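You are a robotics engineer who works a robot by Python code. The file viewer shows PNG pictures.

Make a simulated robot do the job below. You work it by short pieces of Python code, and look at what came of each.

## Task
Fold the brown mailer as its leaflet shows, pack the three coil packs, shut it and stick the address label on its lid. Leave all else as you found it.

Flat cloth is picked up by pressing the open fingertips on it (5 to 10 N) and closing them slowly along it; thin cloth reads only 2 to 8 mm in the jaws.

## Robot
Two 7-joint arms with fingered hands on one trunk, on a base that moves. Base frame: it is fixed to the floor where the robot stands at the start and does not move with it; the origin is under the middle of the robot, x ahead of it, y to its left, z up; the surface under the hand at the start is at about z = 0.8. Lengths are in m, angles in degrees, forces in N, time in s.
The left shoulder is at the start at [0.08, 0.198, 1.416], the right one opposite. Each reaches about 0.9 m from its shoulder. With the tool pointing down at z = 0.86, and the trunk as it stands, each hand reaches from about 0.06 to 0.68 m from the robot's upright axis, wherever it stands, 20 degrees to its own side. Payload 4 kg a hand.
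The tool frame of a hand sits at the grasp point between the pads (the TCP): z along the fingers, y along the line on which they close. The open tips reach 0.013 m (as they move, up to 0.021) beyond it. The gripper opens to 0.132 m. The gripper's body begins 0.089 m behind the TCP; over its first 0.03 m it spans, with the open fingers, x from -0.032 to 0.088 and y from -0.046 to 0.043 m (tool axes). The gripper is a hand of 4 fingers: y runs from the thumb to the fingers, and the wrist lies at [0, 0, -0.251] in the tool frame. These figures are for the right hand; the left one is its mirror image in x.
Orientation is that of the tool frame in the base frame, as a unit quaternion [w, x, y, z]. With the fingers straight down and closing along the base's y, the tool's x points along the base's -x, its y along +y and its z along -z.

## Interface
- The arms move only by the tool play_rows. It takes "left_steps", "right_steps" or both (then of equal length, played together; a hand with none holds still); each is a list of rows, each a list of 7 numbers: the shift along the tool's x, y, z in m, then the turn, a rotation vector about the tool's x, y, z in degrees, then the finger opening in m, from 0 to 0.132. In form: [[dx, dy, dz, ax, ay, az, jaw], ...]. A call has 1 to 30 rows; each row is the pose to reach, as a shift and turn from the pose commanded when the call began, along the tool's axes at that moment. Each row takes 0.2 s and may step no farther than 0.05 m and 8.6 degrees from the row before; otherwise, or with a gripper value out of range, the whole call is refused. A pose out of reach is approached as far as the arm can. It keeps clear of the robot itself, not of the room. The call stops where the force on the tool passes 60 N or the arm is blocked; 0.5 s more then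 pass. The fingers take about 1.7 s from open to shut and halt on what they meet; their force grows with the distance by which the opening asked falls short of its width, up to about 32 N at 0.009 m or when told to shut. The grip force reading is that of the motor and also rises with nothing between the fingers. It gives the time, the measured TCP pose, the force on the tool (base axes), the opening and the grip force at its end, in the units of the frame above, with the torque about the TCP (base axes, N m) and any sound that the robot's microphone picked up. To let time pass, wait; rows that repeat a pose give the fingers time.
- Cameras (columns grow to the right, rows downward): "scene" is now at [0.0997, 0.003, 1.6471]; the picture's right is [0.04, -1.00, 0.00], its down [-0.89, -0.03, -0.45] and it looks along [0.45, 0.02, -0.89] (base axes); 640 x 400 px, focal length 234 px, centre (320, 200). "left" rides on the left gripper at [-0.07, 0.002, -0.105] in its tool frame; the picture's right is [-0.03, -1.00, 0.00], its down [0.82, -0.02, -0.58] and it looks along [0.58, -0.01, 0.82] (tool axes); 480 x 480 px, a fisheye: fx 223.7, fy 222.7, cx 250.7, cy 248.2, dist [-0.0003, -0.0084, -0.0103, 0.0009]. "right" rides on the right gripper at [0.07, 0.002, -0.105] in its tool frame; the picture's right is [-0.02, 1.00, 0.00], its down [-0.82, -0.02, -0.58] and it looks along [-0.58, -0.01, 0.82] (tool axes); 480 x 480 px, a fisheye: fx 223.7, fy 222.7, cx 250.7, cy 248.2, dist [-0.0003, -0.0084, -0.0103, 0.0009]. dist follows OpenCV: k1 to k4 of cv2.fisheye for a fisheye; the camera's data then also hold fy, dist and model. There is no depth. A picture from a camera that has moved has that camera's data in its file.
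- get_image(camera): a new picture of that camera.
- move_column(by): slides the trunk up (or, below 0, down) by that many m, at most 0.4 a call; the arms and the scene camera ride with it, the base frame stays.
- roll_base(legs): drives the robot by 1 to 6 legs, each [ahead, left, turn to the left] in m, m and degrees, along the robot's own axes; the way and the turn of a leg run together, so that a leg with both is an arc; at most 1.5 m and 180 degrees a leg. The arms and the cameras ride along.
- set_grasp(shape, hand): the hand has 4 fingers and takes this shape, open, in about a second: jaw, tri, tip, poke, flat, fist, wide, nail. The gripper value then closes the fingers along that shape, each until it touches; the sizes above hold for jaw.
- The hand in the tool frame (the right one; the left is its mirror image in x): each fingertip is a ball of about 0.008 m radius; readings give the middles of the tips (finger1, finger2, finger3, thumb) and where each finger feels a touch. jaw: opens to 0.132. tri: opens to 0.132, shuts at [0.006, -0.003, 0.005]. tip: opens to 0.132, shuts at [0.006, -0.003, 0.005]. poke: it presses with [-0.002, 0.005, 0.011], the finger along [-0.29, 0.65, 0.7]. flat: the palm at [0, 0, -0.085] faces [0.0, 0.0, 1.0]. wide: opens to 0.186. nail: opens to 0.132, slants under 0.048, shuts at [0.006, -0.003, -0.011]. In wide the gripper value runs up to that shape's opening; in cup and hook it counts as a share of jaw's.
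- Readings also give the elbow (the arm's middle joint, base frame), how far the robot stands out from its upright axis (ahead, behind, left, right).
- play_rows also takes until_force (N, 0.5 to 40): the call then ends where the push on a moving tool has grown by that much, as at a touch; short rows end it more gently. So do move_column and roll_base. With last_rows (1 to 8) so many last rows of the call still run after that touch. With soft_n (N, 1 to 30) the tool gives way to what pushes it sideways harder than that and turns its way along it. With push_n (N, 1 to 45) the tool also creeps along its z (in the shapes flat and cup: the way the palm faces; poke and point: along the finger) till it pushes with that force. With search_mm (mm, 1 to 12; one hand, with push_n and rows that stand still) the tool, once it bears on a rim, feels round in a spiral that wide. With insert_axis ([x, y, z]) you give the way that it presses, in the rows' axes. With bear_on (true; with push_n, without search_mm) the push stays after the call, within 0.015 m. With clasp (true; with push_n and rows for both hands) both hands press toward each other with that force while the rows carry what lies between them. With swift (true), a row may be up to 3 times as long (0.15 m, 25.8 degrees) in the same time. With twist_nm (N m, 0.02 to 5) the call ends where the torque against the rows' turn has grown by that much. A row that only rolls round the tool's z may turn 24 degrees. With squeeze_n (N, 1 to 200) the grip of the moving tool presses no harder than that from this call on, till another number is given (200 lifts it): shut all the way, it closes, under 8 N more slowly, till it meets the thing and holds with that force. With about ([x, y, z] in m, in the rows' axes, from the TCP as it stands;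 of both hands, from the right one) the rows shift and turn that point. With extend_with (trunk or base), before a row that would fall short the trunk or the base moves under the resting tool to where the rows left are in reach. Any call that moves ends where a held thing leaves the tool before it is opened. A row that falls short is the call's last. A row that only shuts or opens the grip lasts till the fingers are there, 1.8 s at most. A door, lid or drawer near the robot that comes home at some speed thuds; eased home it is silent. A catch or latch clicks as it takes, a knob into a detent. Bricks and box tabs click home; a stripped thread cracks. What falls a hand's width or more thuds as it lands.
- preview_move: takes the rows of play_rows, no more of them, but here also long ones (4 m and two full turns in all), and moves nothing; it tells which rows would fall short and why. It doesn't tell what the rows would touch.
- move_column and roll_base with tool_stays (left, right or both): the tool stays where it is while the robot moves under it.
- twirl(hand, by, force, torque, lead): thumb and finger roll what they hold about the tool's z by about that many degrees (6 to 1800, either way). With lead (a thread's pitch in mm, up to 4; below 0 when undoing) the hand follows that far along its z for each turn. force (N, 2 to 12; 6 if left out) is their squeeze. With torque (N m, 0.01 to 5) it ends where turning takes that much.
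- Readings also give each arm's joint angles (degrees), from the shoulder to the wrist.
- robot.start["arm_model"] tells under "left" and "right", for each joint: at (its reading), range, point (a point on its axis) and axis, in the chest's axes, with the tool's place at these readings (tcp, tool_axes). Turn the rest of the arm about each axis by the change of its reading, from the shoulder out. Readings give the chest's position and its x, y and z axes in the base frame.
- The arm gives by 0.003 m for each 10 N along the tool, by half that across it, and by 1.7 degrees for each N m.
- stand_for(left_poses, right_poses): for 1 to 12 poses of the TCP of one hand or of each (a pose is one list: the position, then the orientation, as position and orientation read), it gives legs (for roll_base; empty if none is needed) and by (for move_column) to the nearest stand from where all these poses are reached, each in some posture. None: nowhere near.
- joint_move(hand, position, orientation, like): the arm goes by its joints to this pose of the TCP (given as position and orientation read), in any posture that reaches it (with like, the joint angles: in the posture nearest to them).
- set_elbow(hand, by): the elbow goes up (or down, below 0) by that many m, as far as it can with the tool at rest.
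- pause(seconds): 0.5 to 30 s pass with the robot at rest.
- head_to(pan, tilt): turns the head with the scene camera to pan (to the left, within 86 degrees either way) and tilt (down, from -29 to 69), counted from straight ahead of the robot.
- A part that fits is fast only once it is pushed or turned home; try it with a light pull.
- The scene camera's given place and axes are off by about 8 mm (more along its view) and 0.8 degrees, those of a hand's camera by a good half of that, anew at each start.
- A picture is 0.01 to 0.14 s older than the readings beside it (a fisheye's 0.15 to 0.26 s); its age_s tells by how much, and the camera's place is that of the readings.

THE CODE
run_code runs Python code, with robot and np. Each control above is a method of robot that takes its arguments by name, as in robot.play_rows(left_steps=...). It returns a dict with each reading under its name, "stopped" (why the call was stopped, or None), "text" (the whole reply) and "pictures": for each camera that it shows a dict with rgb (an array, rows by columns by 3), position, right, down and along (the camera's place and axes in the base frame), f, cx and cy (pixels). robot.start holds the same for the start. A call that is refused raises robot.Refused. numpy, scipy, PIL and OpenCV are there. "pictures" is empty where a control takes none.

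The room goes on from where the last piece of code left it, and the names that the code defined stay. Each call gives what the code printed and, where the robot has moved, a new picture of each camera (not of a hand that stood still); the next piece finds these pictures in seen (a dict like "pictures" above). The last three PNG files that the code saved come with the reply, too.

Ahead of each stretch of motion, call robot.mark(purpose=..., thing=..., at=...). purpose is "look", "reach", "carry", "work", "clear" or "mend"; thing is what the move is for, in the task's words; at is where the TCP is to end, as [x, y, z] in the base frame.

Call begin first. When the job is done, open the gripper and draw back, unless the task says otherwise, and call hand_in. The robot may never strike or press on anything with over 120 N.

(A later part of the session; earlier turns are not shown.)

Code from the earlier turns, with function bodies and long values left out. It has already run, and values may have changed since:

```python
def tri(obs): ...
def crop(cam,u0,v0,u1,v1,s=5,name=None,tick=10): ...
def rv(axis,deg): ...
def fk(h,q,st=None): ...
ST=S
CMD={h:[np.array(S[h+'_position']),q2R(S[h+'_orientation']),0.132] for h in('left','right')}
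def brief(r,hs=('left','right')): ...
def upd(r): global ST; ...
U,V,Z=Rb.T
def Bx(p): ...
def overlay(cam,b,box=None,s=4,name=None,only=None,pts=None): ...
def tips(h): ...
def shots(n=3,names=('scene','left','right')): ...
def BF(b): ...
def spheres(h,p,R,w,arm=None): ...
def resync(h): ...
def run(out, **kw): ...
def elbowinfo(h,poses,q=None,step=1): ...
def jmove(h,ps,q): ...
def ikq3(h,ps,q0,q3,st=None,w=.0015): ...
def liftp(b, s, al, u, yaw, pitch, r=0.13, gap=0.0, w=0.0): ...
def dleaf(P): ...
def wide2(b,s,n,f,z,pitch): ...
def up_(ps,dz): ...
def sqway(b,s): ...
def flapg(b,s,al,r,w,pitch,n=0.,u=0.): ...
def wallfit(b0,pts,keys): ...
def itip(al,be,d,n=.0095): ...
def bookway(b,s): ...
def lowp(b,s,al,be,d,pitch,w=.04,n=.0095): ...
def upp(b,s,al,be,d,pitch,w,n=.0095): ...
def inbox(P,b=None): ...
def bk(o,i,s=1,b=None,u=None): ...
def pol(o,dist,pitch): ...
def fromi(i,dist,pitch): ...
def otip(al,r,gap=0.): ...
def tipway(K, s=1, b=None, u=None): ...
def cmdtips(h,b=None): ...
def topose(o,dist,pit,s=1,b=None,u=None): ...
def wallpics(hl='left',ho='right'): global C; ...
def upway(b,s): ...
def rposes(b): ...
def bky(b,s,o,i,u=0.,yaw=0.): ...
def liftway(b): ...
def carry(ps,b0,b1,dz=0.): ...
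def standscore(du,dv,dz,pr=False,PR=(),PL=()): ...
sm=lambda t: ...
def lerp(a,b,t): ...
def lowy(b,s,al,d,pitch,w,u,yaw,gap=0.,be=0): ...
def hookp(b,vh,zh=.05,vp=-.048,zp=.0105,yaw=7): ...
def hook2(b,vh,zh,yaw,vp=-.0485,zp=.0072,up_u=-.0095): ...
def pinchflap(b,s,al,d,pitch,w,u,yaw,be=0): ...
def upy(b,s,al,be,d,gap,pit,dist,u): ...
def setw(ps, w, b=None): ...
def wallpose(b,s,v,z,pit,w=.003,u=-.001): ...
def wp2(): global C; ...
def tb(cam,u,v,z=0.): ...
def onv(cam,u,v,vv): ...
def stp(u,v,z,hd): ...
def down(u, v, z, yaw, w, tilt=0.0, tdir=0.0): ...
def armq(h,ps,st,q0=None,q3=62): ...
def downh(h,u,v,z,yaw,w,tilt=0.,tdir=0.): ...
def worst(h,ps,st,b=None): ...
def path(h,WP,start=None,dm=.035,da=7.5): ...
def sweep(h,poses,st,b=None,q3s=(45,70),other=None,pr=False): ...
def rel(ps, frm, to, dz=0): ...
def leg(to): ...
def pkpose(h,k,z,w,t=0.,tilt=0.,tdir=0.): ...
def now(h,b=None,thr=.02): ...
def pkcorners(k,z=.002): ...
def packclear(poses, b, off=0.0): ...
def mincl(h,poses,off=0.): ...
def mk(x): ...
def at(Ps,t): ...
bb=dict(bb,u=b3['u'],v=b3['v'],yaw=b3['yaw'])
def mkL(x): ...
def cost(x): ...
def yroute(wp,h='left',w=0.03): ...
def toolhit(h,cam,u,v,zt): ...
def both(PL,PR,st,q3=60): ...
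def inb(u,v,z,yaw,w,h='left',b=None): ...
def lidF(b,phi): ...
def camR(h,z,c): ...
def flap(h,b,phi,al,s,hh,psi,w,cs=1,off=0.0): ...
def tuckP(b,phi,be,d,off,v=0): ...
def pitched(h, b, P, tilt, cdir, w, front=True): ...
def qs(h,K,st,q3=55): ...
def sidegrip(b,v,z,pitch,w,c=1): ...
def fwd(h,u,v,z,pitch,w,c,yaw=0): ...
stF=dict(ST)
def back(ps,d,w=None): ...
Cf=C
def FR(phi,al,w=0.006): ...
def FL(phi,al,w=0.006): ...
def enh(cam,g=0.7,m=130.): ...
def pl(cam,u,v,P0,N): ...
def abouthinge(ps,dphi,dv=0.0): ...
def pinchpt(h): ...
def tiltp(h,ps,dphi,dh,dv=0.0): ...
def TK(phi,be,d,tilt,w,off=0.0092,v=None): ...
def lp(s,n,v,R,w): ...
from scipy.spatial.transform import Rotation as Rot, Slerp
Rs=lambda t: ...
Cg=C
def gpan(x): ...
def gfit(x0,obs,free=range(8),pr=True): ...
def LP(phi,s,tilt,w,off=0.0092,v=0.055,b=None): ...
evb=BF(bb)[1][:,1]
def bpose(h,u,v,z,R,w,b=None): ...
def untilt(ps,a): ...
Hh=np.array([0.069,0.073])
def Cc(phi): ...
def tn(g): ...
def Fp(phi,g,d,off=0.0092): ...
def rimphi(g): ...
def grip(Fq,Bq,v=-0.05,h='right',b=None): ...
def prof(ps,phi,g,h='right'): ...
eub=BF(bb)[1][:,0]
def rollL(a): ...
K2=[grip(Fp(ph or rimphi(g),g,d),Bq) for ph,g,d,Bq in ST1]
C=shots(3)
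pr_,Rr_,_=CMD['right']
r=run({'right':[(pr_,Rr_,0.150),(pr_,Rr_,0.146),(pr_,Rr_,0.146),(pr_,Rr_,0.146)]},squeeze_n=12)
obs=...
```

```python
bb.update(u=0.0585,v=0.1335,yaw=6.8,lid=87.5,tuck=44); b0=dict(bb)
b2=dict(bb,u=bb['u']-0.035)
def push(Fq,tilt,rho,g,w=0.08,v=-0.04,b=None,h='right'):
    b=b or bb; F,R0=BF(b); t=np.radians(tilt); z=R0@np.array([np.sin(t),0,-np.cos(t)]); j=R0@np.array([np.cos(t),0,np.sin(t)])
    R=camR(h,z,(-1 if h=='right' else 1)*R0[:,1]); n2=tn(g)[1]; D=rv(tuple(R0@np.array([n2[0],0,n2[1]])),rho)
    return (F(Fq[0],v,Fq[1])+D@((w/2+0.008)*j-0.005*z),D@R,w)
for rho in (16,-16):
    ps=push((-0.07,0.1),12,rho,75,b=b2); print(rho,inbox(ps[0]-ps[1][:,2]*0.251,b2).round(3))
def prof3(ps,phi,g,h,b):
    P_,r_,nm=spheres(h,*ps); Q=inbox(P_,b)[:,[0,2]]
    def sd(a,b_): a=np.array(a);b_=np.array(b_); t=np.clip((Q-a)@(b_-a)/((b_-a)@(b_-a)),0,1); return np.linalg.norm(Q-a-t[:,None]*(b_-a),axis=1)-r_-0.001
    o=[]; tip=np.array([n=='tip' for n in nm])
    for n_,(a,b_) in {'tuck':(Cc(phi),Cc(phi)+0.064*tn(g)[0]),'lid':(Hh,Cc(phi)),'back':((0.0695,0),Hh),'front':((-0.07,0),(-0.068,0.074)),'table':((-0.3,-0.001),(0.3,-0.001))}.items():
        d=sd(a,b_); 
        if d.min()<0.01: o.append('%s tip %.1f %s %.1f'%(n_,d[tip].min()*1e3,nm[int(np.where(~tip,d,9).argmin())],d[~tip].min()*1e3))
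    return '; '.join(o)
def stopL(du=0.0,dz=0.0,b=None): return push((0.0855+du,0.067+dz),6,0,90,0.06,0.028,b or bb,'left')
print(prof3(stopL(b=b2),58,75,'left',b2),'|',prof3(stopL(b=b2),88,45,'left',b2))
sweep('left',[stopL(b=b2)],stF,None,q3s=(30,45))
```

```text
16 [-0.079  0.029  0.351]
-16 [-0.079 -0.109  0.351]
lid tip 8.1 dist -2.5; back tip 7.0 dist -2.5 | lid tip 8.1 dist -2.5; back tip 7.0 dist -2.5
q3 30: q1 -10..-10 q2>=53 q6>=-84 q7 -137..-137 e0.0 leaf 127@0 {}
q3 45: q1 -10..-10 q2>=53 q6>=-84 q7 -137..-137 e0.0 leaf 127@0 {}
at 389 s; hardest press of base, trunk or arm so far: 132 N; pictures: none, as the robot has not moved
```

```python
for tl_,w_,bx in ((6,0.06,b2),(12,0.06,b2),(12,0.07,b2),(16,0.08,b2),(12,0.07,dict(b2,u=0.01))):
    for du in np.arange(0,0.02,0.0005):
        ps=push((0.0855+du,0.067),tl_,0,90,w_,0.028,bx,'left')
        P_,r_,nm=spheres('left',*ps); Q=inbox(P_,bx)[:,[0,2]]
        if (np.linalg.norm(Q-Hh,axis=1)-r_-0.001).min()>0: break
    q,e=ikq3('left',ps,np.array(ST['left_joint angles'],float),28,ST); a=fk('left',q,ST)[2]
    print(tl_,w_,round(du,4),q.round(),round(e,2),round(np.linalg.norm(a[1]-a[5]),3),Bx(a[5]).round(3),Bx(a[1]).round(3),'max u',(Bx(P_)[:,0]+r_).max().round(3),prof3(ps,56,75,'left',bx))
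```

```text
6 0.06 0.0045 [ -11.   57.   14.    6.   23.  -85. -137.] 0.0 0.638 [0.12  0.173 0.326] [-0.47   0.287  0.539] max u 0.213 lid tip 12.3 dist 0.4; back tip 11.5 dist 0.4
12 0.06 0.0065 [ -12.   39.   28.   20.   23.  -91. -134.] 0.0 0.616 [0.095 0.17  0.326] [-0.47   0.287  0.539] max u 0.209 lid tip 14.3 dist 0.0; back tip 13.5 dist 0.0
12 0.07 0.006 [ -12.   41.   28.   16.   22.  -88. -135.] 0.0 0.619 [0.1   0.171 0.327] [-0.47   0.287  0.539] max u 0.215 lid tip 13.8 dist 0.4; back tip 13.0 dist 0.4
16 0.08 0.0065 [ -12.   36.   28.   27.   21.  -90. -134.] 0.0 0.608 [0.087 0.169 0.327] [-0.47   0.287  0.539] max u 0.22 lid tip 14.3 dist 0.3; back tip 13.5 dist 0.3
12 0.07 0.006 [ -12.   35.   28.   28.   25.  -95. -132.] 0.0 0.607 [0.086 0.171 0.327] [-0.47   0.287  0.539] max u 0.202 lid tip 13.8 dist 0.4; back tip 13.0 dist 0.4
at 389 s; hardest press of base, trunk or arm so far: 132 N; pictures: none, as the robot has not moved
```

```python
b2=dict(bb,u=0.012); dU=b2['u']-bb['u']
def stopL(du=0.0,dz=0.0,b=None): return push((0.0918+du,0.067+dz),12,0,90,0.07,0.028,b or bb,'left')
pr_,Rr_,wr_=CMD['right']
drawR=[(pr_+U*dU*t,Rr_,wr_) for t in (0.12,0.4,0.72,0.94,1.0)]
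o1=(pr_+U*dU,Rr_,0.178)
hov=push((-0.105,0.178),26,-14,0,0.08,-0.045,b2)
sl=Slerp([0,1],Rot.from_matrix([Rr_,hov[1]]))
upR=[o1,(o1[0]+Z*0.008-eub*0.002,Rr_,0.184)]+path('right',[(o1[0]+Z*0.05-eub*0.008-evb*0.004,Rs(0.1),0.184),(o1[0]+Z*0.11-eub*0.025-evb*0.004,Rs(0.5),0.15),hov],start=(o1[0]+Z*0.008-eub*0.002,Rr_,0.184),dm=0.013,da=3)
PRx=drawR+upR
pl_,Rl_,wl_=CMD['left']; sl=Slerp([0,1],Rot.from_matrix([Rl_,stopL(b=b2)[1]])); eL=stopL(0.006,0.002,b2)
wl=[(pl_+Z*0.02+U*0.012+V*0.005,Rl_,0.08),(eL[0]+Z*0.062-eub*0.03+evb*0.035,Rs(0.2),0.075),(eL[0]+Z*0.04+eub*0.002+evb*0.012,Rs(0.7),0.07),eL]
for k in np.arange(0.03,0.004,-0.0005):
    PLx=path('left',wl,dm=k,da=k*200)
    if len(PLx)>=len(PRx): break
PLx=[(p,R,0.08 if i<8 else 0.07) for i,(p,R,w) in enumerate(PLx)]
PRx+=[PRx[-1]]*(len(PLx)-len(PRx))
print(len(PLx),len(PRx),both(PLx,PRx,stF,38),np.round([p[2] for p in PRx],3))
for i in range(5,len(PLx),2): print(i,inbox(PLx[i][0],b2).round(3),prof3(PLx[i],50,-20,'left',b2),'| R',prof3(PRx[i],88,44,'right',b2),'| R55',prof3(PRx[i],55,-15,'right',b2))
sweep('right',PRx,stF,None,q3s=(35,55)); sweep('left',PLx,stF,None,q3s=(30,))
```

```text
20 20 ((0.031, 19, 'fore/fore'), [51, 43, 40, 42, 47, 52, 59, 62, 63, 62, 61, 60, 59, 59, 55, 53, 52, 48, 43, 31]) [0.146 0.146 0.146 0.146 0.146 0.178 0.184 0.184 0.184 0.184 0.181 0.174 0.168 0.161 0.154 0.144 0.128 0.112 0.096 0.08 ]
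5 [0.086 0.063 0.144] lid tip 10.1 dist 8.7 | R tuck tip 4.9 dist 7.0; lid tip 4.0 dist 0.8; back tip 4.0 dist 0.8 | R55 tuck tip 99.6 palm -15.6; lid tip 4.0 palm -11.2; back tip 4.0 dist 0.8
7 [0.104 0.065 0.145]  | R  | R55 tuck tip 81.3 prox -9.5; lid tip 16.1 prox 5.2
9 [0.118 0.06  0.144]  | R  | R55 tuck tip 61.2 prox -7.7
11 [0.131 0.052 0.137]  | R  | R55 tuck tip 44.8 prox -12.0
13 [0.14  0.043 0.128]  | R  | R55 tuck tip 29.3 mid -4.7
15 [0.141 0.038 0.117]  | R  | R55 tuck tip 15.7 mid 1.0
17 [0.14  0.033 0.102]  | R  | R55 tuck tip -1.0 dist -4.6
19 [0.139 0.028 0.083] lid tip 19.6 dist 6.8; back tip 19.3 dist 6.8 | R  | R55 tuck tip 1.8 dist 5.6
q3 35: q1 -31..-20 q2>=0 q6>=-144 q7 -128..-92 e0.0 leaf 252@0 {}
q3 55: q1 -31..-20 q2>=-12 q6>=-134 q7 -134..-98 e0.0 leaf 252@0 {}
q3 30: q1 -11..-1 q2>=8 q6>=-118 q7 -134..-126 e0.0 leaf 62@7 {}
at 389 s; hardest press of base, trunk or arm so far: 132 N; pictures: none, as the robot has not moved
```

```python
hov=push((-0.105,0.178),26,-20,0,0.08,-0.047,b2)
sl=Slerp([0,1],Rot.from_matrix([Rr_,hov[1]]))
upR=[o1,(o1[0]+Z*0.008-eub*0.002,Rr_,0.184)]+path('right',[(o1[0]+Z*0.05-eub*0.008-evb*0.004,Rs(0.12),0.184),(o1[0]+Z*0.11-eub*0.025-evb*0.004,Rs(0.55),0.14),hov],start=(o1[0]+Z*0.008-eub*0.002,Rr_,0.184),dm=0.013,da=3.2)
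PRx=drawR+upR; PRx+=[PRx[-1]]*2; n=max(len(PRx),len(PLx)); PLy=PLx+[PLx[-1]]*(n-len(PLx)); PRx+=[PRx[-1]]*(n-len(PRx))
print(n,both(PLy,PRx,stF,38)[0])
robot.mark(purpose='mend',thing="new hold on the mailer: left braces the back, right goes to the tuck flap",at=[float(x) for x in hov[0]])
r=run({'left':PLy,'right':PRx},squeeze_n=20)
C=shots(3); b_=dict(b2,lid=70,tuck=18); overlay(C['right'],b_,s=2,name='c1.png',only=['front','back','lid','tuck','oR']); overlay(C['left'],b_,s=2,name='c2.png',only=['front','back','lid','tuck','oL'])
```

```text
21 (0.026, 19, 'fore/wrist')
t 393.5 stopped: None
  left p [0.5069 0.177  0.8827] err [ 0.3 -0.  -0.1] 0.3 F [-0.5, -0.2, 0.3] T [0.02, -0.01, 0.07] w 0.07 g 0.1 q [ -12.   41.   13.   40.   27.  -99. -131.]
  right p [0.3435 0.0223 1.0024] err [-1.4 -0.  -1.1] 0.3 F [0.4, -0.1, 0.2] T [-0.02, -0.01, 0.0] w 0.0769 g 0.0 q [ -32.  -19.   66.   76.   28. -130.  -95.]
  * left joints allow a turn about the tool's z of [40.0, -310.0]
  * right joints allow a turn about the tool's z of [270.0, -80.0]
  * hardest press of base, trunk or arm so far 132 N
  * stops so far 4
at 393 s; hardest press of base, trunk or arm so far: 132 N; pictures: scene, right, left, c1.png, c2.png
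```

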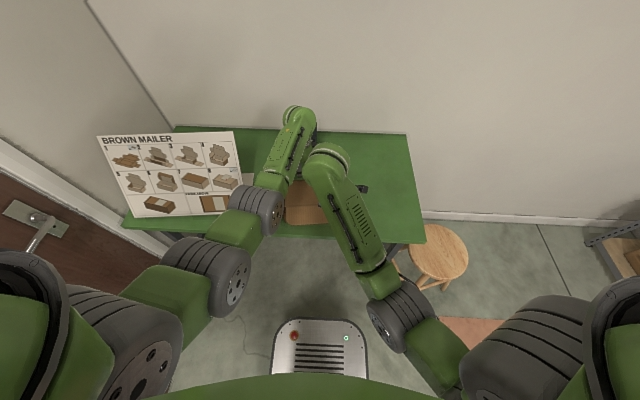

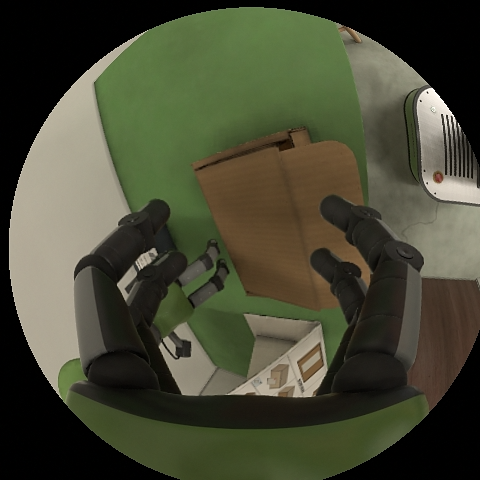

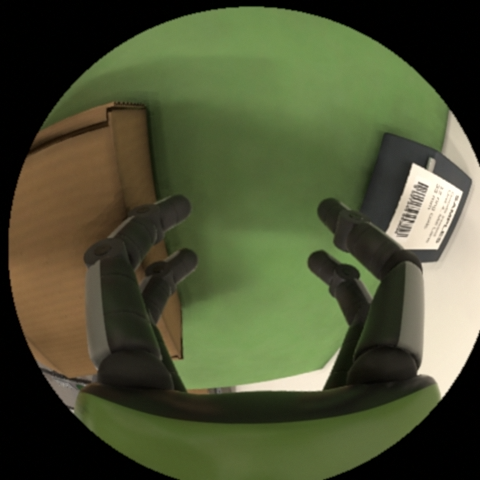

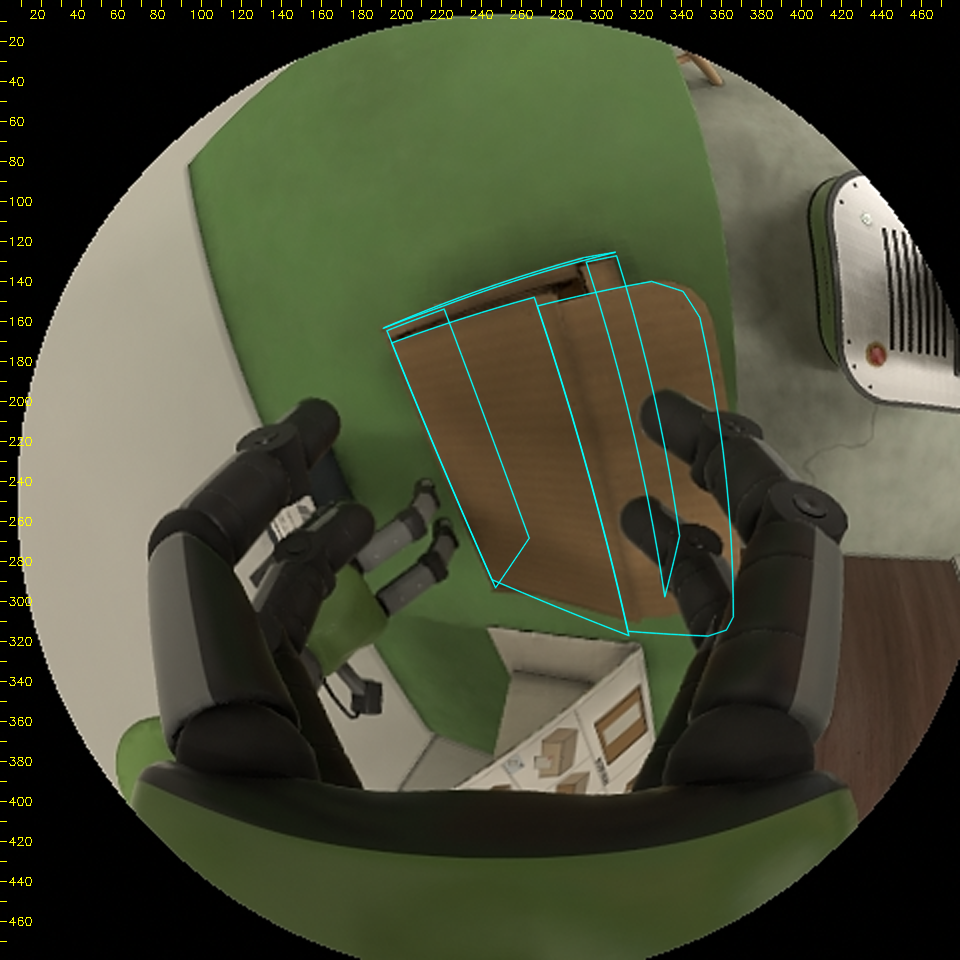

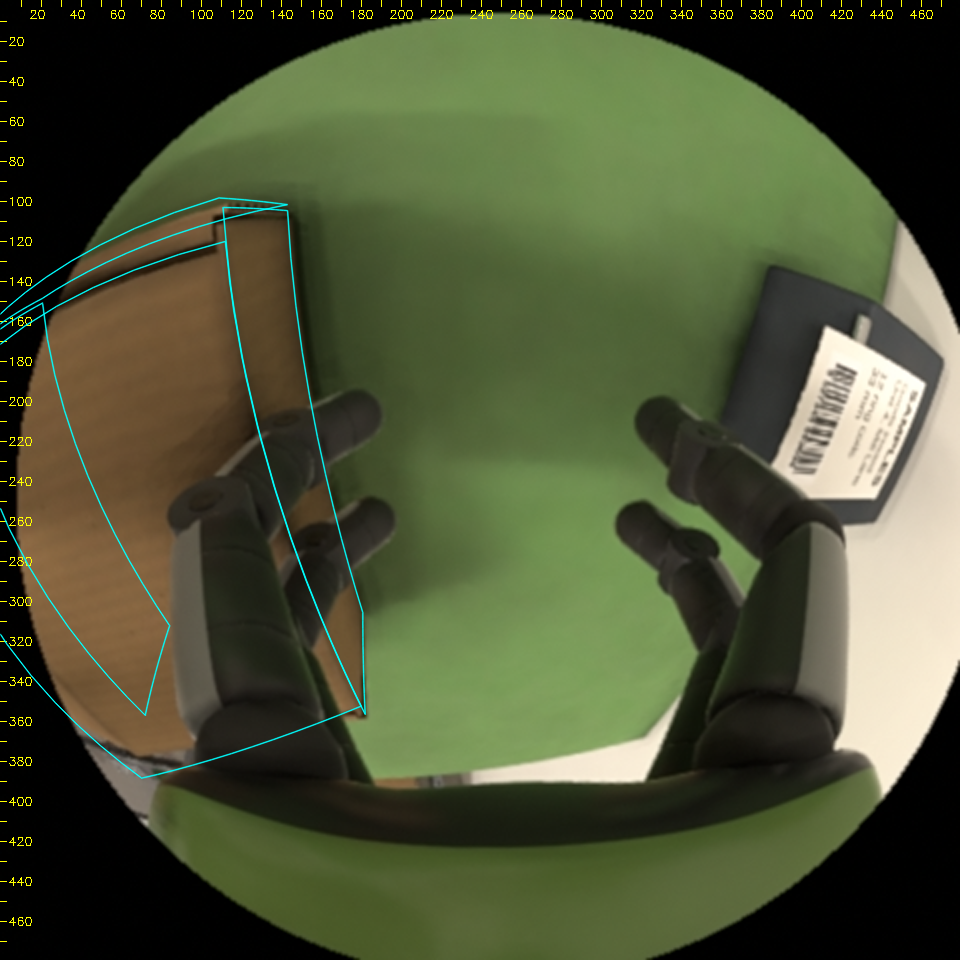

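```python
Ch=C
crop(enh(C['right']),180,115,380,320,s=5,name='c1.png'); crop(enh(C['left'],m=170.),80,90,200,370,s=4,name='c2.png')
obs=[('right','lid',0,197,171.5),('right','lid',1,277,146.5),('right','lid',2,319,311),('right','lid',3,246,294),('right','oR',2,192.5,165.5),('right','oR',0,309,128),('right','tuck',3,354,158),('left','lid',3,107,125),('left','back',2,107,108),('left','back',1,181,358),('left','oL',3,144,104)]
x=gfit([0.012,0.13,0,6,0,0,80,15],obs,free=(0,1,3,6,7))
xr=gfit([0.012,0.13,0,6,0,0,80,15],obs[:7],free=(0,1,3,6,7))
```

```text
[-1. -2. -0. -2.  0.  0.  0. -5. -0. -4.  0. -3.  0.  0.  2. -2.  0. -2. -2. -1. -3. -1.]
{'u': 0.0097, 'v': 0.1325, 'z': 0.0, 'yaw': 6.5122, 'pitch': 0.0, 'roll': 0.0, 'lid': 74.2922, 'tuck': 1.5237}
[-1.  1. -0.  1.  1.  0.  0. -4. -1. -0. -1. -1.  1.  1.]
{'u': 0.0109, 'v': 0.1359, 'z': 0.0, 'yaw': 6.937, 'pitch': 0.0, 'roll': 0.0, 'lid': 75.4599, 'tuck': 7.4426}
at 393 s; hardest press of base, trunk or arm so far: 132 N; pictures: c1.png, c2.png
```

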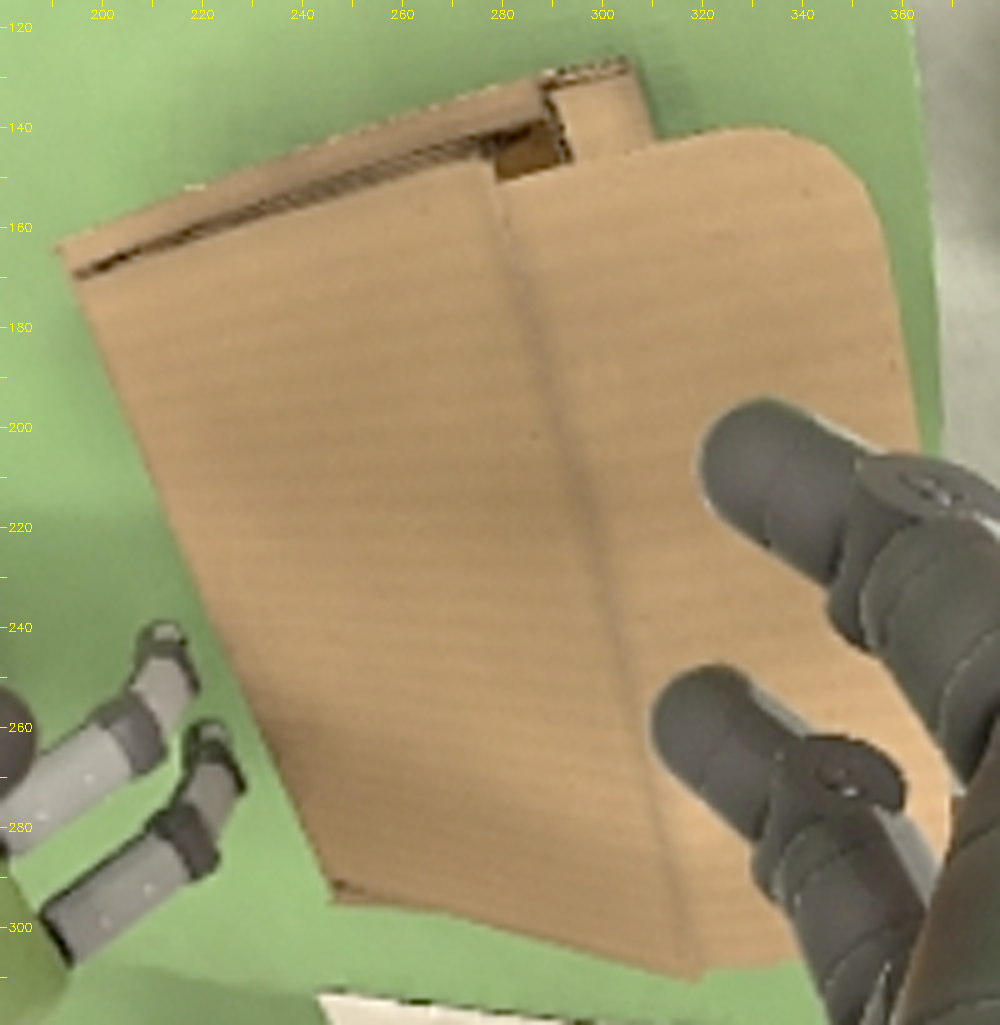

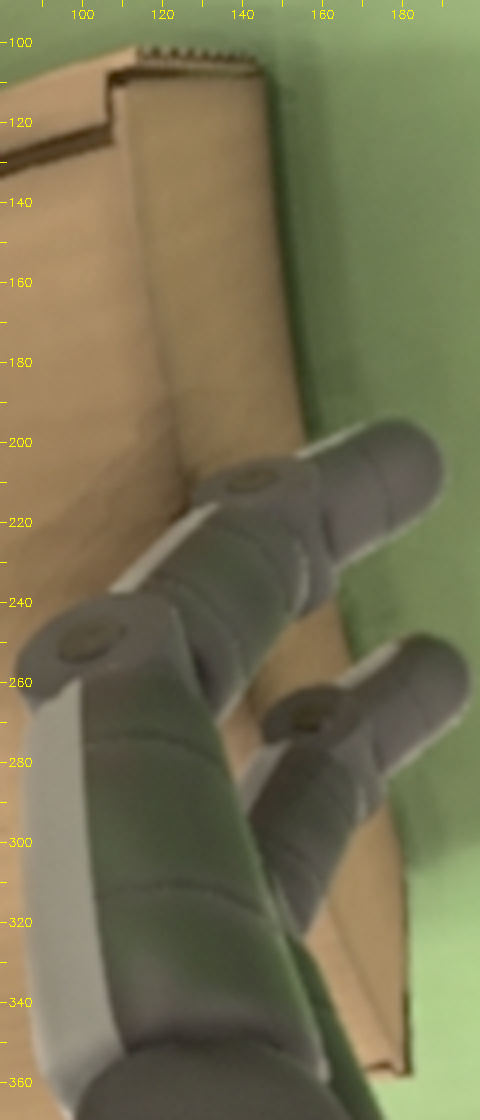

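```python
bb.update(u=0.0115,v=0.134,yaw=6.6,lid=75,tuck=10); eub,evb=BF(bb)[1][:,0],BF(bb)[1][:,1]
def both2(PL,PR,q3l,q3r,st=None):
    st=st or ST; n=max(len(PL),len(PR)); PL=list(PL)+[PL[-1]]*(n-len(PL)); PR=list(PR)+[PR[-1]]*(n-len(PR))
    ql=np.array(ST['left_joint angles'],float); qr=np.array(ST['right_joint angles'],float); out=[]; q2=[]
    for i in range(n):
        ql,_=ikq3('left',PL[i],ql,q3l,st); qr,_=ikq3('right',PR[i],qr,q3r,st)
        A,ra,na=spheres('left',*PL[i],fk('left',ql,st)[2]); B,rb_,nb=spheres('right',*PR[i],fk('right',qr,st)[2])
        D=np.linalg.norm(A[:,None]-B[None],axis=2)-ra[:,None]-rb_[None]; j=np.unravel_index(D.argmin(),D.shape); out.append('%d%s'%(D.min()*1000,na[j[0]][0]+nb[j[1]][0])); q2.append(int(qr[1]))
    return ' '.join(out),min(q2)
print(both2([CMD['left']],[CMD['right']],13,66))
S1_=[(75,-5,.051,26,.02),(75,-5,.051,26,.0092),(80,4,.051,26,.0092),(85,11,.0505,27,.0092),(None,20,.05,28,.0092),(None,30,.049,29,.0092),(None,40,.048,30,.0092),(None,50,.047,31,.0092),(None,59,.046,32,.0092),(None,66,.0455,33,.0092),(83,71,.045,33,.0092)]
S2_=[(81,71,.045,33,.0092),(77,71,.045,31,.0092),(72,70.5,.045,29,.0092),(67,70,.045,27,.0092),(62,69.5,.045,25,.0092),(58,69.5,.045,24,.0092),(56,70,.045,23,.0092)]
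S3_=[(57,76,.044,22,.0092),(58,80,.043,21,.0092),(62,82,.042,20,.0092),(66,84,.036,16,.0092)]
def mk(S,rho=-18,v=-0.045,pr=False):
    o=[]
    for ph,g,d,tl_,off in S:
        ph=ph or rimphi(g); ps=push(Fp(ph,g,d,off),tl_,rho,g,0.08,v); o.append(ps)
        if pr: print(round(ph),g,Fp(ph,g,d,off).round(3),prof3(ps,ph,g,'right',bb))
    return o
K_all=mk(S1_+S2_+S3_,pr=True)
for q3r in (45,66): print(both2([stopL(-0.001)],K_all,13,q3r))
```

```text
('37fc', -17)
75 -5 [-0.11   0.132] 
75 -5 [-0.111  0.122] tuck tip -0.3 dist 2.6
80 4 [-0.115  0.102] tuck tip -0.3 dist 3.7
85 11 [-0.117  0.084] tuck tip -0.3 dist 4.4
88 20 [-0.116  0.069] tuck tip -0.3 dist 5.3
88 30 [-0.113  0.061] tuck tip -0.3 dist 6.0
87 40 [-0.109  0.055] tuck tip -0.3 dist 6.6; lid tip 9.6 dist 16.9
87 50 [-0.103  0.05 ] tuck tip -0.3 dist 7.0; lid tip 4.3 dist 11.5
86 59 [-0.097  0.048] tuck tip -0.3 dist 7.2; lid tip 1.5 dist 8.6
85 66 [-0.092  0.048] tuck tip -0.3 dist 7.2; lid tip 0.9 dist 7.9
83 71 [-0.088  0.05 ] tuck tip -0.3 dist 7.1; lid tip 1.0 dist 8.0; front tip 8.5 dist 15.2
81 71 [-0.088  0.055] tuck tip -0.3 dist 7.1; lid tip 2.9 dist 9.8; front tip 8.0 dist 14.7
77 71 [-0.086  0.064] tuck tip -0.3 dist 7.1; lid tip 4.3 dist 11.2; front tip 6.4 dist 13.0
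72 70.5 [-0.083  0.075] tuck tip -0.3 dist 7.0; lid tip 6.9 dist 13.6; front tip 5.3 dist 12.8
67 70 [-0.079  0.087] tuck tip -0.3 dist 7.0; lid tip 9.6 dist 16.2; front tip 5.6 dist 13.1
62 69.5 [-0.075  0.097] tuck tip -0.3 dist 7.0
58 69.5 [-0.07   0.106] tuck tip -0.3 dist 6.9
56 70 [-0.067  0.109] tuck tip -0.3 dist 6.9
57 76 [-0.064  0.106] tuck tip -0.3 dist 6.5
58 80 [-0.062  0.104] tuck tip -0.3 dist 6.2
62 82 [-0.065  0.096] tuck tip -0.3 dist 5.9; front tip 7.2 dist 11.6
66 84 [-0.067  0.093] tuck tip -0.3 dist 5.4; lid tip 8.2 dist 15.1; front tip 4.0 dist 9.5
('30ff 26ff 34ff 41fw 52fw 66fw 79fw 87md 83mt 78mt 74mt 74mt 71mt 68mt 66pt 63pt 60pt 58pt 53pt 49pt 48pt 44mt', -25)
('30ff 26ff 34ff 41fw 52fw 66fw 79fw 87md 83mt 78mt 74mt 74mt 71mt 68mt 66pt 63pt 60pt 58pt 53pt 49pt 48pt 44mt', -36)
at 393 s; hardest press of base, trunk or arm so far: 132 N; pictures: none, as the robot has not moved
```

```python
WR=0.09
def mk(S,rho=-20,v=-0.047,pr=False):
    o=[]
    for ph,g,d,tl_,off in S:
        ph=ph or rimphi(g); ps=push(Fp(ph,g,d,off),tl_,rho,g,WR,v); o.append(ps)
        if pr: print(round(ph),g,Fp(ph,g,d,off).round(3),prof3(ps,ph,g,'right',bb))
    return o
S1_=[(75,-5,.05,26,.05),(75,-5,.05,26,.028),(75,-5,.05,26,.012),(79,3,.05,26,.0092),(84,10,.05,26,.0092),(None,19,.0495,27,.0092),(None,29,.049,27.5,.0092),(None,39,.048,28,.0092),(None,49,.047,29,.0092),(None,58,.046,29.5,.0092),(None,65,.0455,30,.0092),(83,70,.045,30,.0092)]
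K1_=mk(S1_,pr=True)
print(both2([stopL(-0.001)],K1_,13,66))
Ls=[stopL(0.003,0.001),stopL(-0.0005)]
robot.mark(purpose='work',thing="fold the mailer's tuck flap against the left hand's brace",at=[float(x) for x in K1_[-1][0]])
r=run({'left':Ls+[Ls[-1]]*(len(K1_)),'right':K1_+[K1_[-1]]*2},squeeze_n=20)
print([inbox(t).round(4).tolist() for t in tips('right')])
C=shots(3); b_=dict(bb,lid=83,tuck=77); overlay(C['right'],b_,s=2,name='c1.png',only=['front','back','lid','tuck','oR']); overlay(C['left'],b_,s=2,name='c2.png',only=['front','back','lid','tuck','oL'])
```

```text
75 -5 [-0.107  0.162] 
75 -5 [-0.109  0.14 ] 
75 -5 [-0.11   0.124] tuck tip 2.5 dist 5.7
79 3 [-0.114  0.105] tuck tip -0.3 dist 3.9
84 10 [-0.116  0.087] tuck tip -0.3 dist 4.6
88 19 [-0.116  0.07 ] tuck tip -0.3 dist 5.3
88 29 [-0.113  0.062] tuck tip -0.3 dist 6.0
88 39 [-0.109  0.056] tuck tip -0.3 dist 6.5
87 49 [-0.104  0.051] tuck tip -0.3 dist 6.8; lid tip 5.8 dist 12.6
86 58 [-0.098  0.048] tuck tip -0.3 dist 6.9; lid tip 2.2 dist 9.0
85 65 [-0.093  0.048] tuck tip -0.3 dist 6.8; lid tip 1.1 dist 7.7
83 70 [-0.089  0.05 ] tuck tip -0.3 dist 6.7; lid tip 1.7 dist 8.3; front tip 8.9 dist 14.9
('32fc 34ff 28ff 35ff 44ff 57fw 72fw 88fw 86mt 80mt 76mt 71mt', -34)
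t 396.8 stopped: None
  left p [0.5014 0.174  0.8816] err [ 1.3 -0.8  0.8] 0.3 F [2.0, 0.2, 2.3] T [-0.06, 0.12, 0.02] w 0.0695 g 0.0 q [ -12.   39.   14.   41.   27. -100. -131.]
  right p [0.3628 0.0286 0.8779] err [-0.3 -0.2 -0.8] 0.4 F [-3.5, -1.3, 1.1] T [-0.11, 0.25, -0.02] w 0.0908 g 0.0 q [ -18.  -23.   46.   82.   32.  -85. -132.]
  * left_mean force [1.26, 1.16, 1.58]
  * left_touch [[-0.0181, 0.0567, -0.0015], [0.0187, 0.055, -0.002], None, None]
  * right_mean force [-3.44, -0.91, 1.39]
  * right_touch [[0.0235, 0.0574, 0.0138], None, None, None]
  * left joints allow a turn about the tool's z of [40.0, -310.0]
  * right joints allow a turn about the tool's z of [310.0, -40.0]
  * hardest press of base, trunk or arm so far 132 N
  * stops so far 4
[[-0.0924, -0.0641, 0.0435], [-0.0873, -0.0301, 0.056], [0.0031, -0.0575, 0.1023], [-0.0012, -0.0916, 0.0923]]
at 397 s; hardest press of base, trunk or arm so far: 132 N; pictures: scene, right, left, c1.png, c2.png
```

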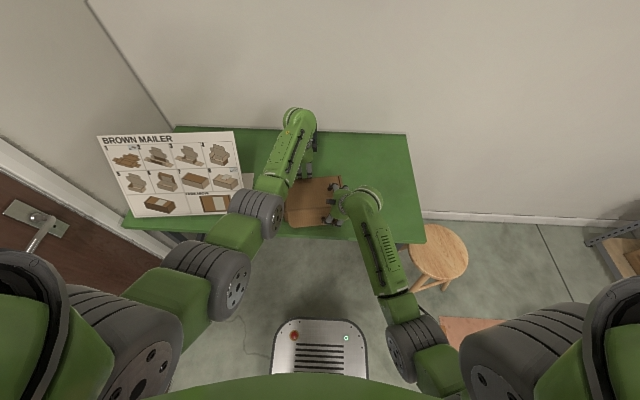

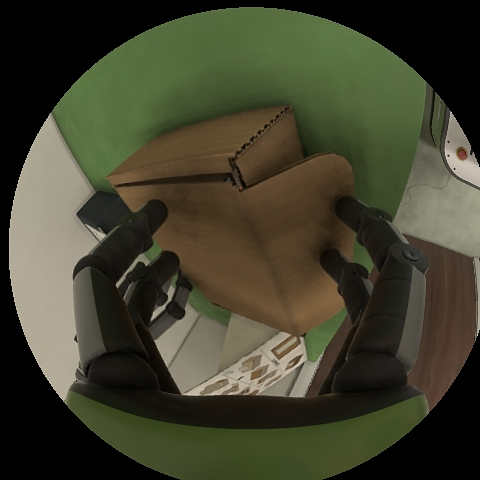

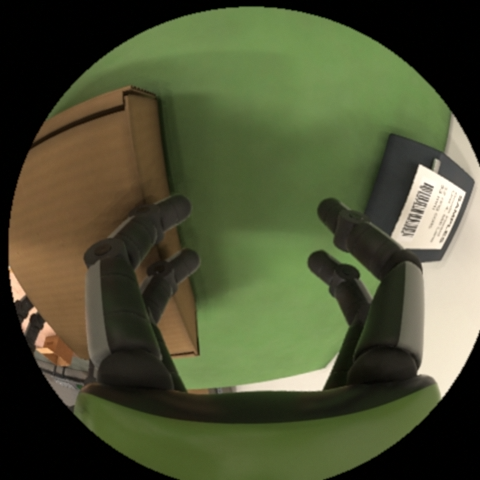

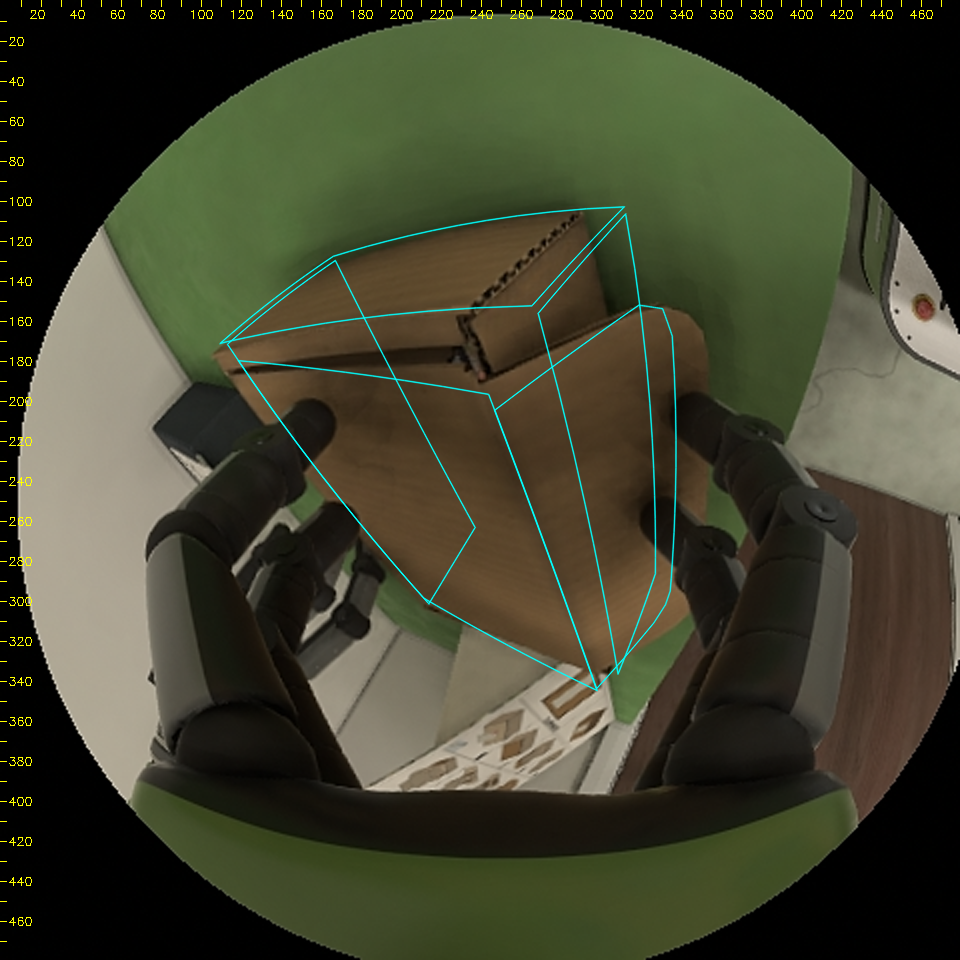

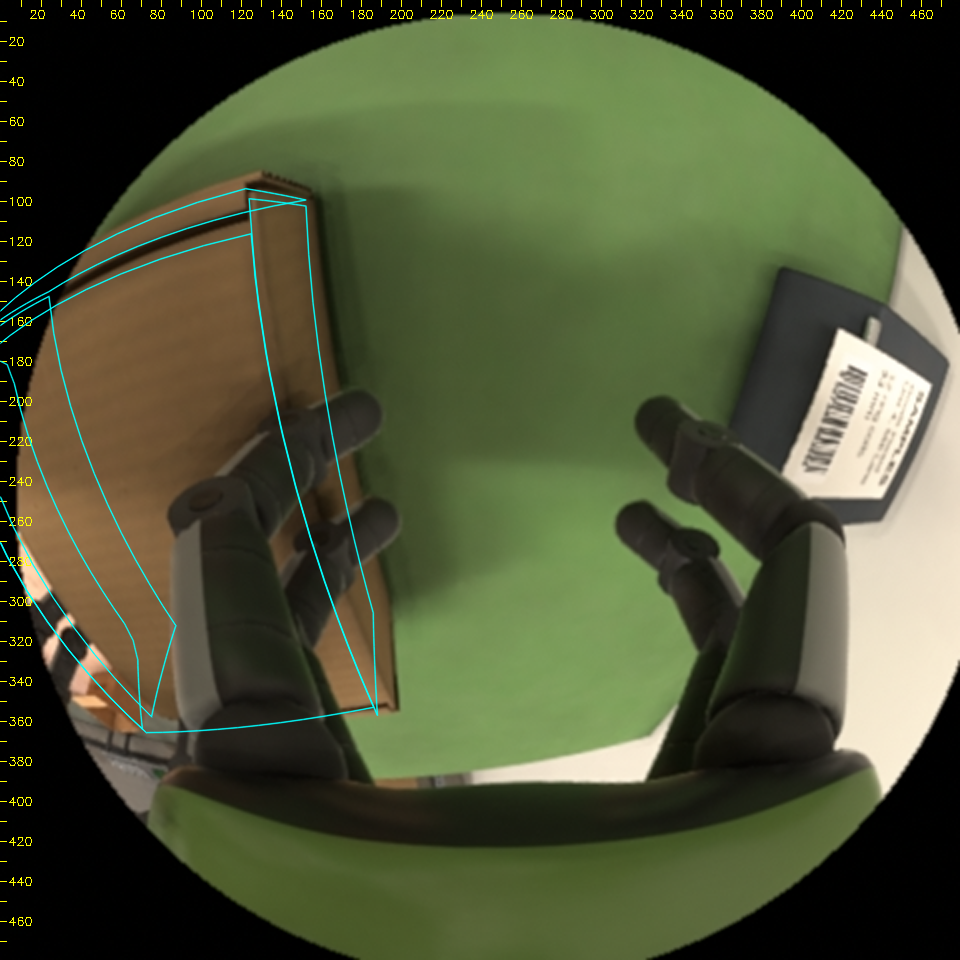

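```python
crop(enh(C['right']),95,90,375,350,s=4,name='c1.png')
obs=[('right','oR',0,291,105),('right','oR',1,231,159),('right','oR',2,106.5,176),('right','lid',0,115,187),('right','lid',1,237,184),('right','lid',3,213,301),('right','lid',2,298,334),('right','tuck',3,351,176),('left','lid',3,124,109),('left','back',2,123,92),('left','back',1,197,354),('left','oL',3,156,95)]
x=gfit([0.02,0.13,0,10,0,0,87,55],obs)
x=gfit([0.02,0.13,0,10,0,0,87,55],obs,free=(0,1,3,6,7))
bt=dict(bb,u=x[0],v=x[1],yaw=x[3]); print([inbox(t,bt).round(4).tolist() for t in tips('right')]); print([inbox(t,bt).round(4).tolist() for t in tips('left')])
```

```text
[ 4. -1.  2.  0. -1.  2. -1. -1. -4. -1. -2. -0.  2.  4.  2. -8.  2. -2.  2. -2.  0.  3. -6. -1.]
{'u': 0.015, 'v': 0.1358, 'z': 0.0048, 'yaw': 8.8626, 'pitch': -1.6476, 'roll': -0.1269, 'lid': 88.9887, 'tuck': 53.3928}
[ 4. -2. 10. -7.  2.  1.  2. -2. -4. -1. -1. -1.  2.  4.  2. -7.  4. -4.  3. -4.  1. -1. -2. -3.]
{'u': 0.0173, 'v': 0.1372, 'z': 0.0, 'yaw': 9.0921, 'pitch': 0.0, 'roll': 0.0, 'lid': 86.492, 'tuck': 53.2802}
[[-0.1014, -0.0623, 0.0435], [-0.0948, -0.0285, 0.056], [-0.0056, -0.0598, 0.1023], [-0.0115, -0.0937, 0.0923]]
[[0.0877, 0.038, 0.0682], [0.0887, 0.0017, 0.0688], [0.1712, -0.0014, 0.0859], [0.1722, 0.035, 0.0852]]
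at 397 s; hardest press of base, trunk or arm so far: 132 N; pictures: c1.png
```

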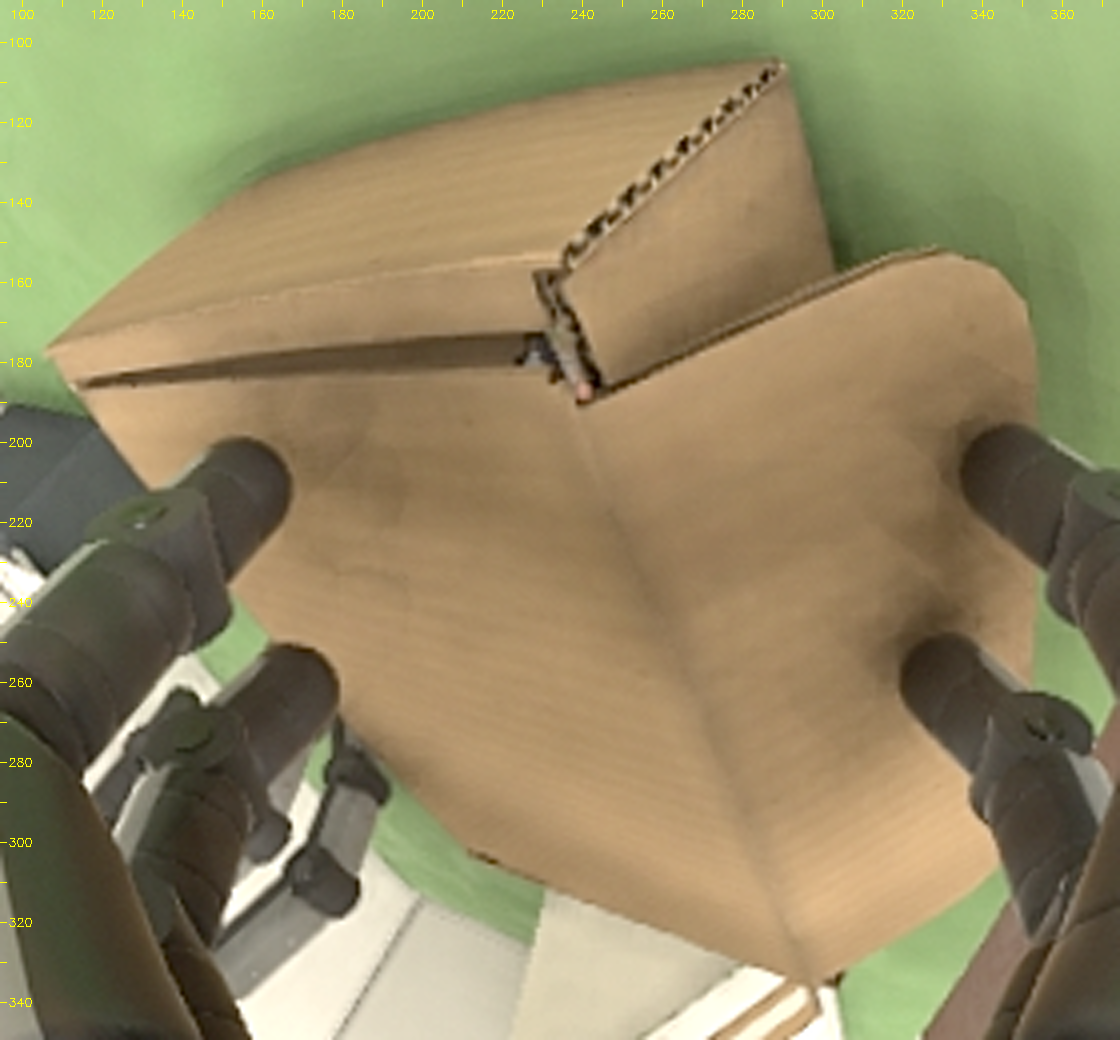

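```python
bb.update(u=0.0173,v=0.1372,yaw=9.1,lid=86.5,tuck=56); eub,evb=BF(bb)[1][:,0],BF(bb)[1][:,1]
R30=CMD['right'][1]; TI=np.array([-0.018,0.053,0.005])
print(inbox(CMD['right'][0]+R30@TI).round(4))
def pin_(Fq,dt=0.0,v=-0.027,w=WR,b=None):
    R=rv(tuple(evb),-dt)@R30; ti=np.array([-0.018,w/2+0.008,0.005]); return (BF(b or bb)[0](Fq[0],v,Fq[1])-R@ti,R,w)
print(pin_((0,0),5)[1][:,2]@Z,R30[:,2]@Z)
S2_=[(85.5,62,.039,1),(84,68,.040,2.5),(82,72,.041,3.5),(79,73,.041,3.5),(75,73,.041,3),(70,72.5,.041,2),(65,72,.041,1),(61,71.5,.041,0),(58,71,.041,-1),(56.5,71,.041,-1.5)]
K2_=[pin_(Fp(ph,g,d),dt) for ph,g,d,dt in S2_]
for (ph,g,d,dt),ps in zip(S2_,K2_): print(ph,g,Fp(ph,g,d).round(4),prof3(ps,ph,g,'right',bb))
print(both2([CMD['left']],K2_,14,50))
```

```text
[-0.0944 -0.0285  0.0561]
-0.7809148788707541 -0.8295983733257066
85.5 62 [-0.092   0.0535] tuck tip -0.9 dist 6.2; lid tip 3.0 dist 9.6
84 68 [-0.0888  0.0535] tuck tip -0.3 dist 6.8; lid tip 3.3 dist 9.8
82 72 [-0.0861  0.0556] tuck tip -0.3 dist 6.7; lid tip 4.4 dist 10.8; front tip 8.1 dist 14.3
79 73 [-0.0843  0.0622] tuck tip -0.3 dist 6.7; lid tip 7.2 dist 13.4; front tip 6.5 dist 12.7
75 73 [-0.0822  0.0714] tuck tip -0.3 dist 6.7; front tip 4.6 dist 10.8
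70 72.5 [-0.079   0.0828] tuck tip -0.3 dist 6.7; front tip 4.6 dist 11.7
65 72 [-0.0748  0.0939] tuck tip -0.3 dist 6.6; front tip 5.3 dist 12.4
61 71.5 [-0.0708  0.1025] tuck tip -0.3 dist 6.6; front tip 9.4 dist 15.7
58 71 [-0.0675  0.1088] tuck tip -0.3 dist 6.6
56.5 71 [-0.0656  0.1117] tuck tip -0.3 dist 6.6
('70mt 68mt 67mt 66mt 66mt 65pt 63pt 61pt 59pt 58pt', -26)
at 397 s; hardest press of base, trunk or arm so far: 132 N; pictures: none, as the robot has not moved
```

```python
robot.mark(purpose='work',thing="fold the tuck flap and lift its edge above the mailer's front wall",at=[float(x) for x in K2_[-1][0]])
r=run({'right':K2_+[K2_[-1]]*2},until_force=10,squeeze_n=20)
print([inbox(t).round(4).tolist() for t in tips('right')])
C=shots(3); b_=dict(bb,lid=56.5,tuck=104.5); overlay(C['right'],b_,s=2,name='c1.png',only=['front','back','lid','tuck','oR']); overlay(C['left'],b_,s=2,name='c2.png',only=['front','back','lid','tuck','oL'])
```

```text
t 400.5 stopped: None
  right p [0.391  0.0389 0.9314] err [ 1.4 -2.5 -1.9] 0.4 F [0.5, 0.0, 1.1] T [0.0, -0.01, -0.01] w 0.0899 g 0.2 q [ -17.  -18.   52.   79.   36.  -97. -127.]
  * left_mean force [0.67, 0.05, 1.22]
  * right_mean force [0.1, 0.07, 0.57]
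  * right_touch [[0.0226, 0.0557, 0.0142], None, None, None]
  * right joints allow a turn about the tool's z of [310.0, -50.0]
  * hardest press of base, trunk or arm so far 132 N
  * stops so far 4
[[-0.0713, -0.0629, 0.0963], [-0.065, -0.0295, 0.1104], [0.0248, -0.0615, 0.155], [0.0186, -0.0953, 0.1449]]
at 401 s; hardest press of base, trunk or arm so far: 132 N; pictures: scene, right, c1.png, c2.png
```

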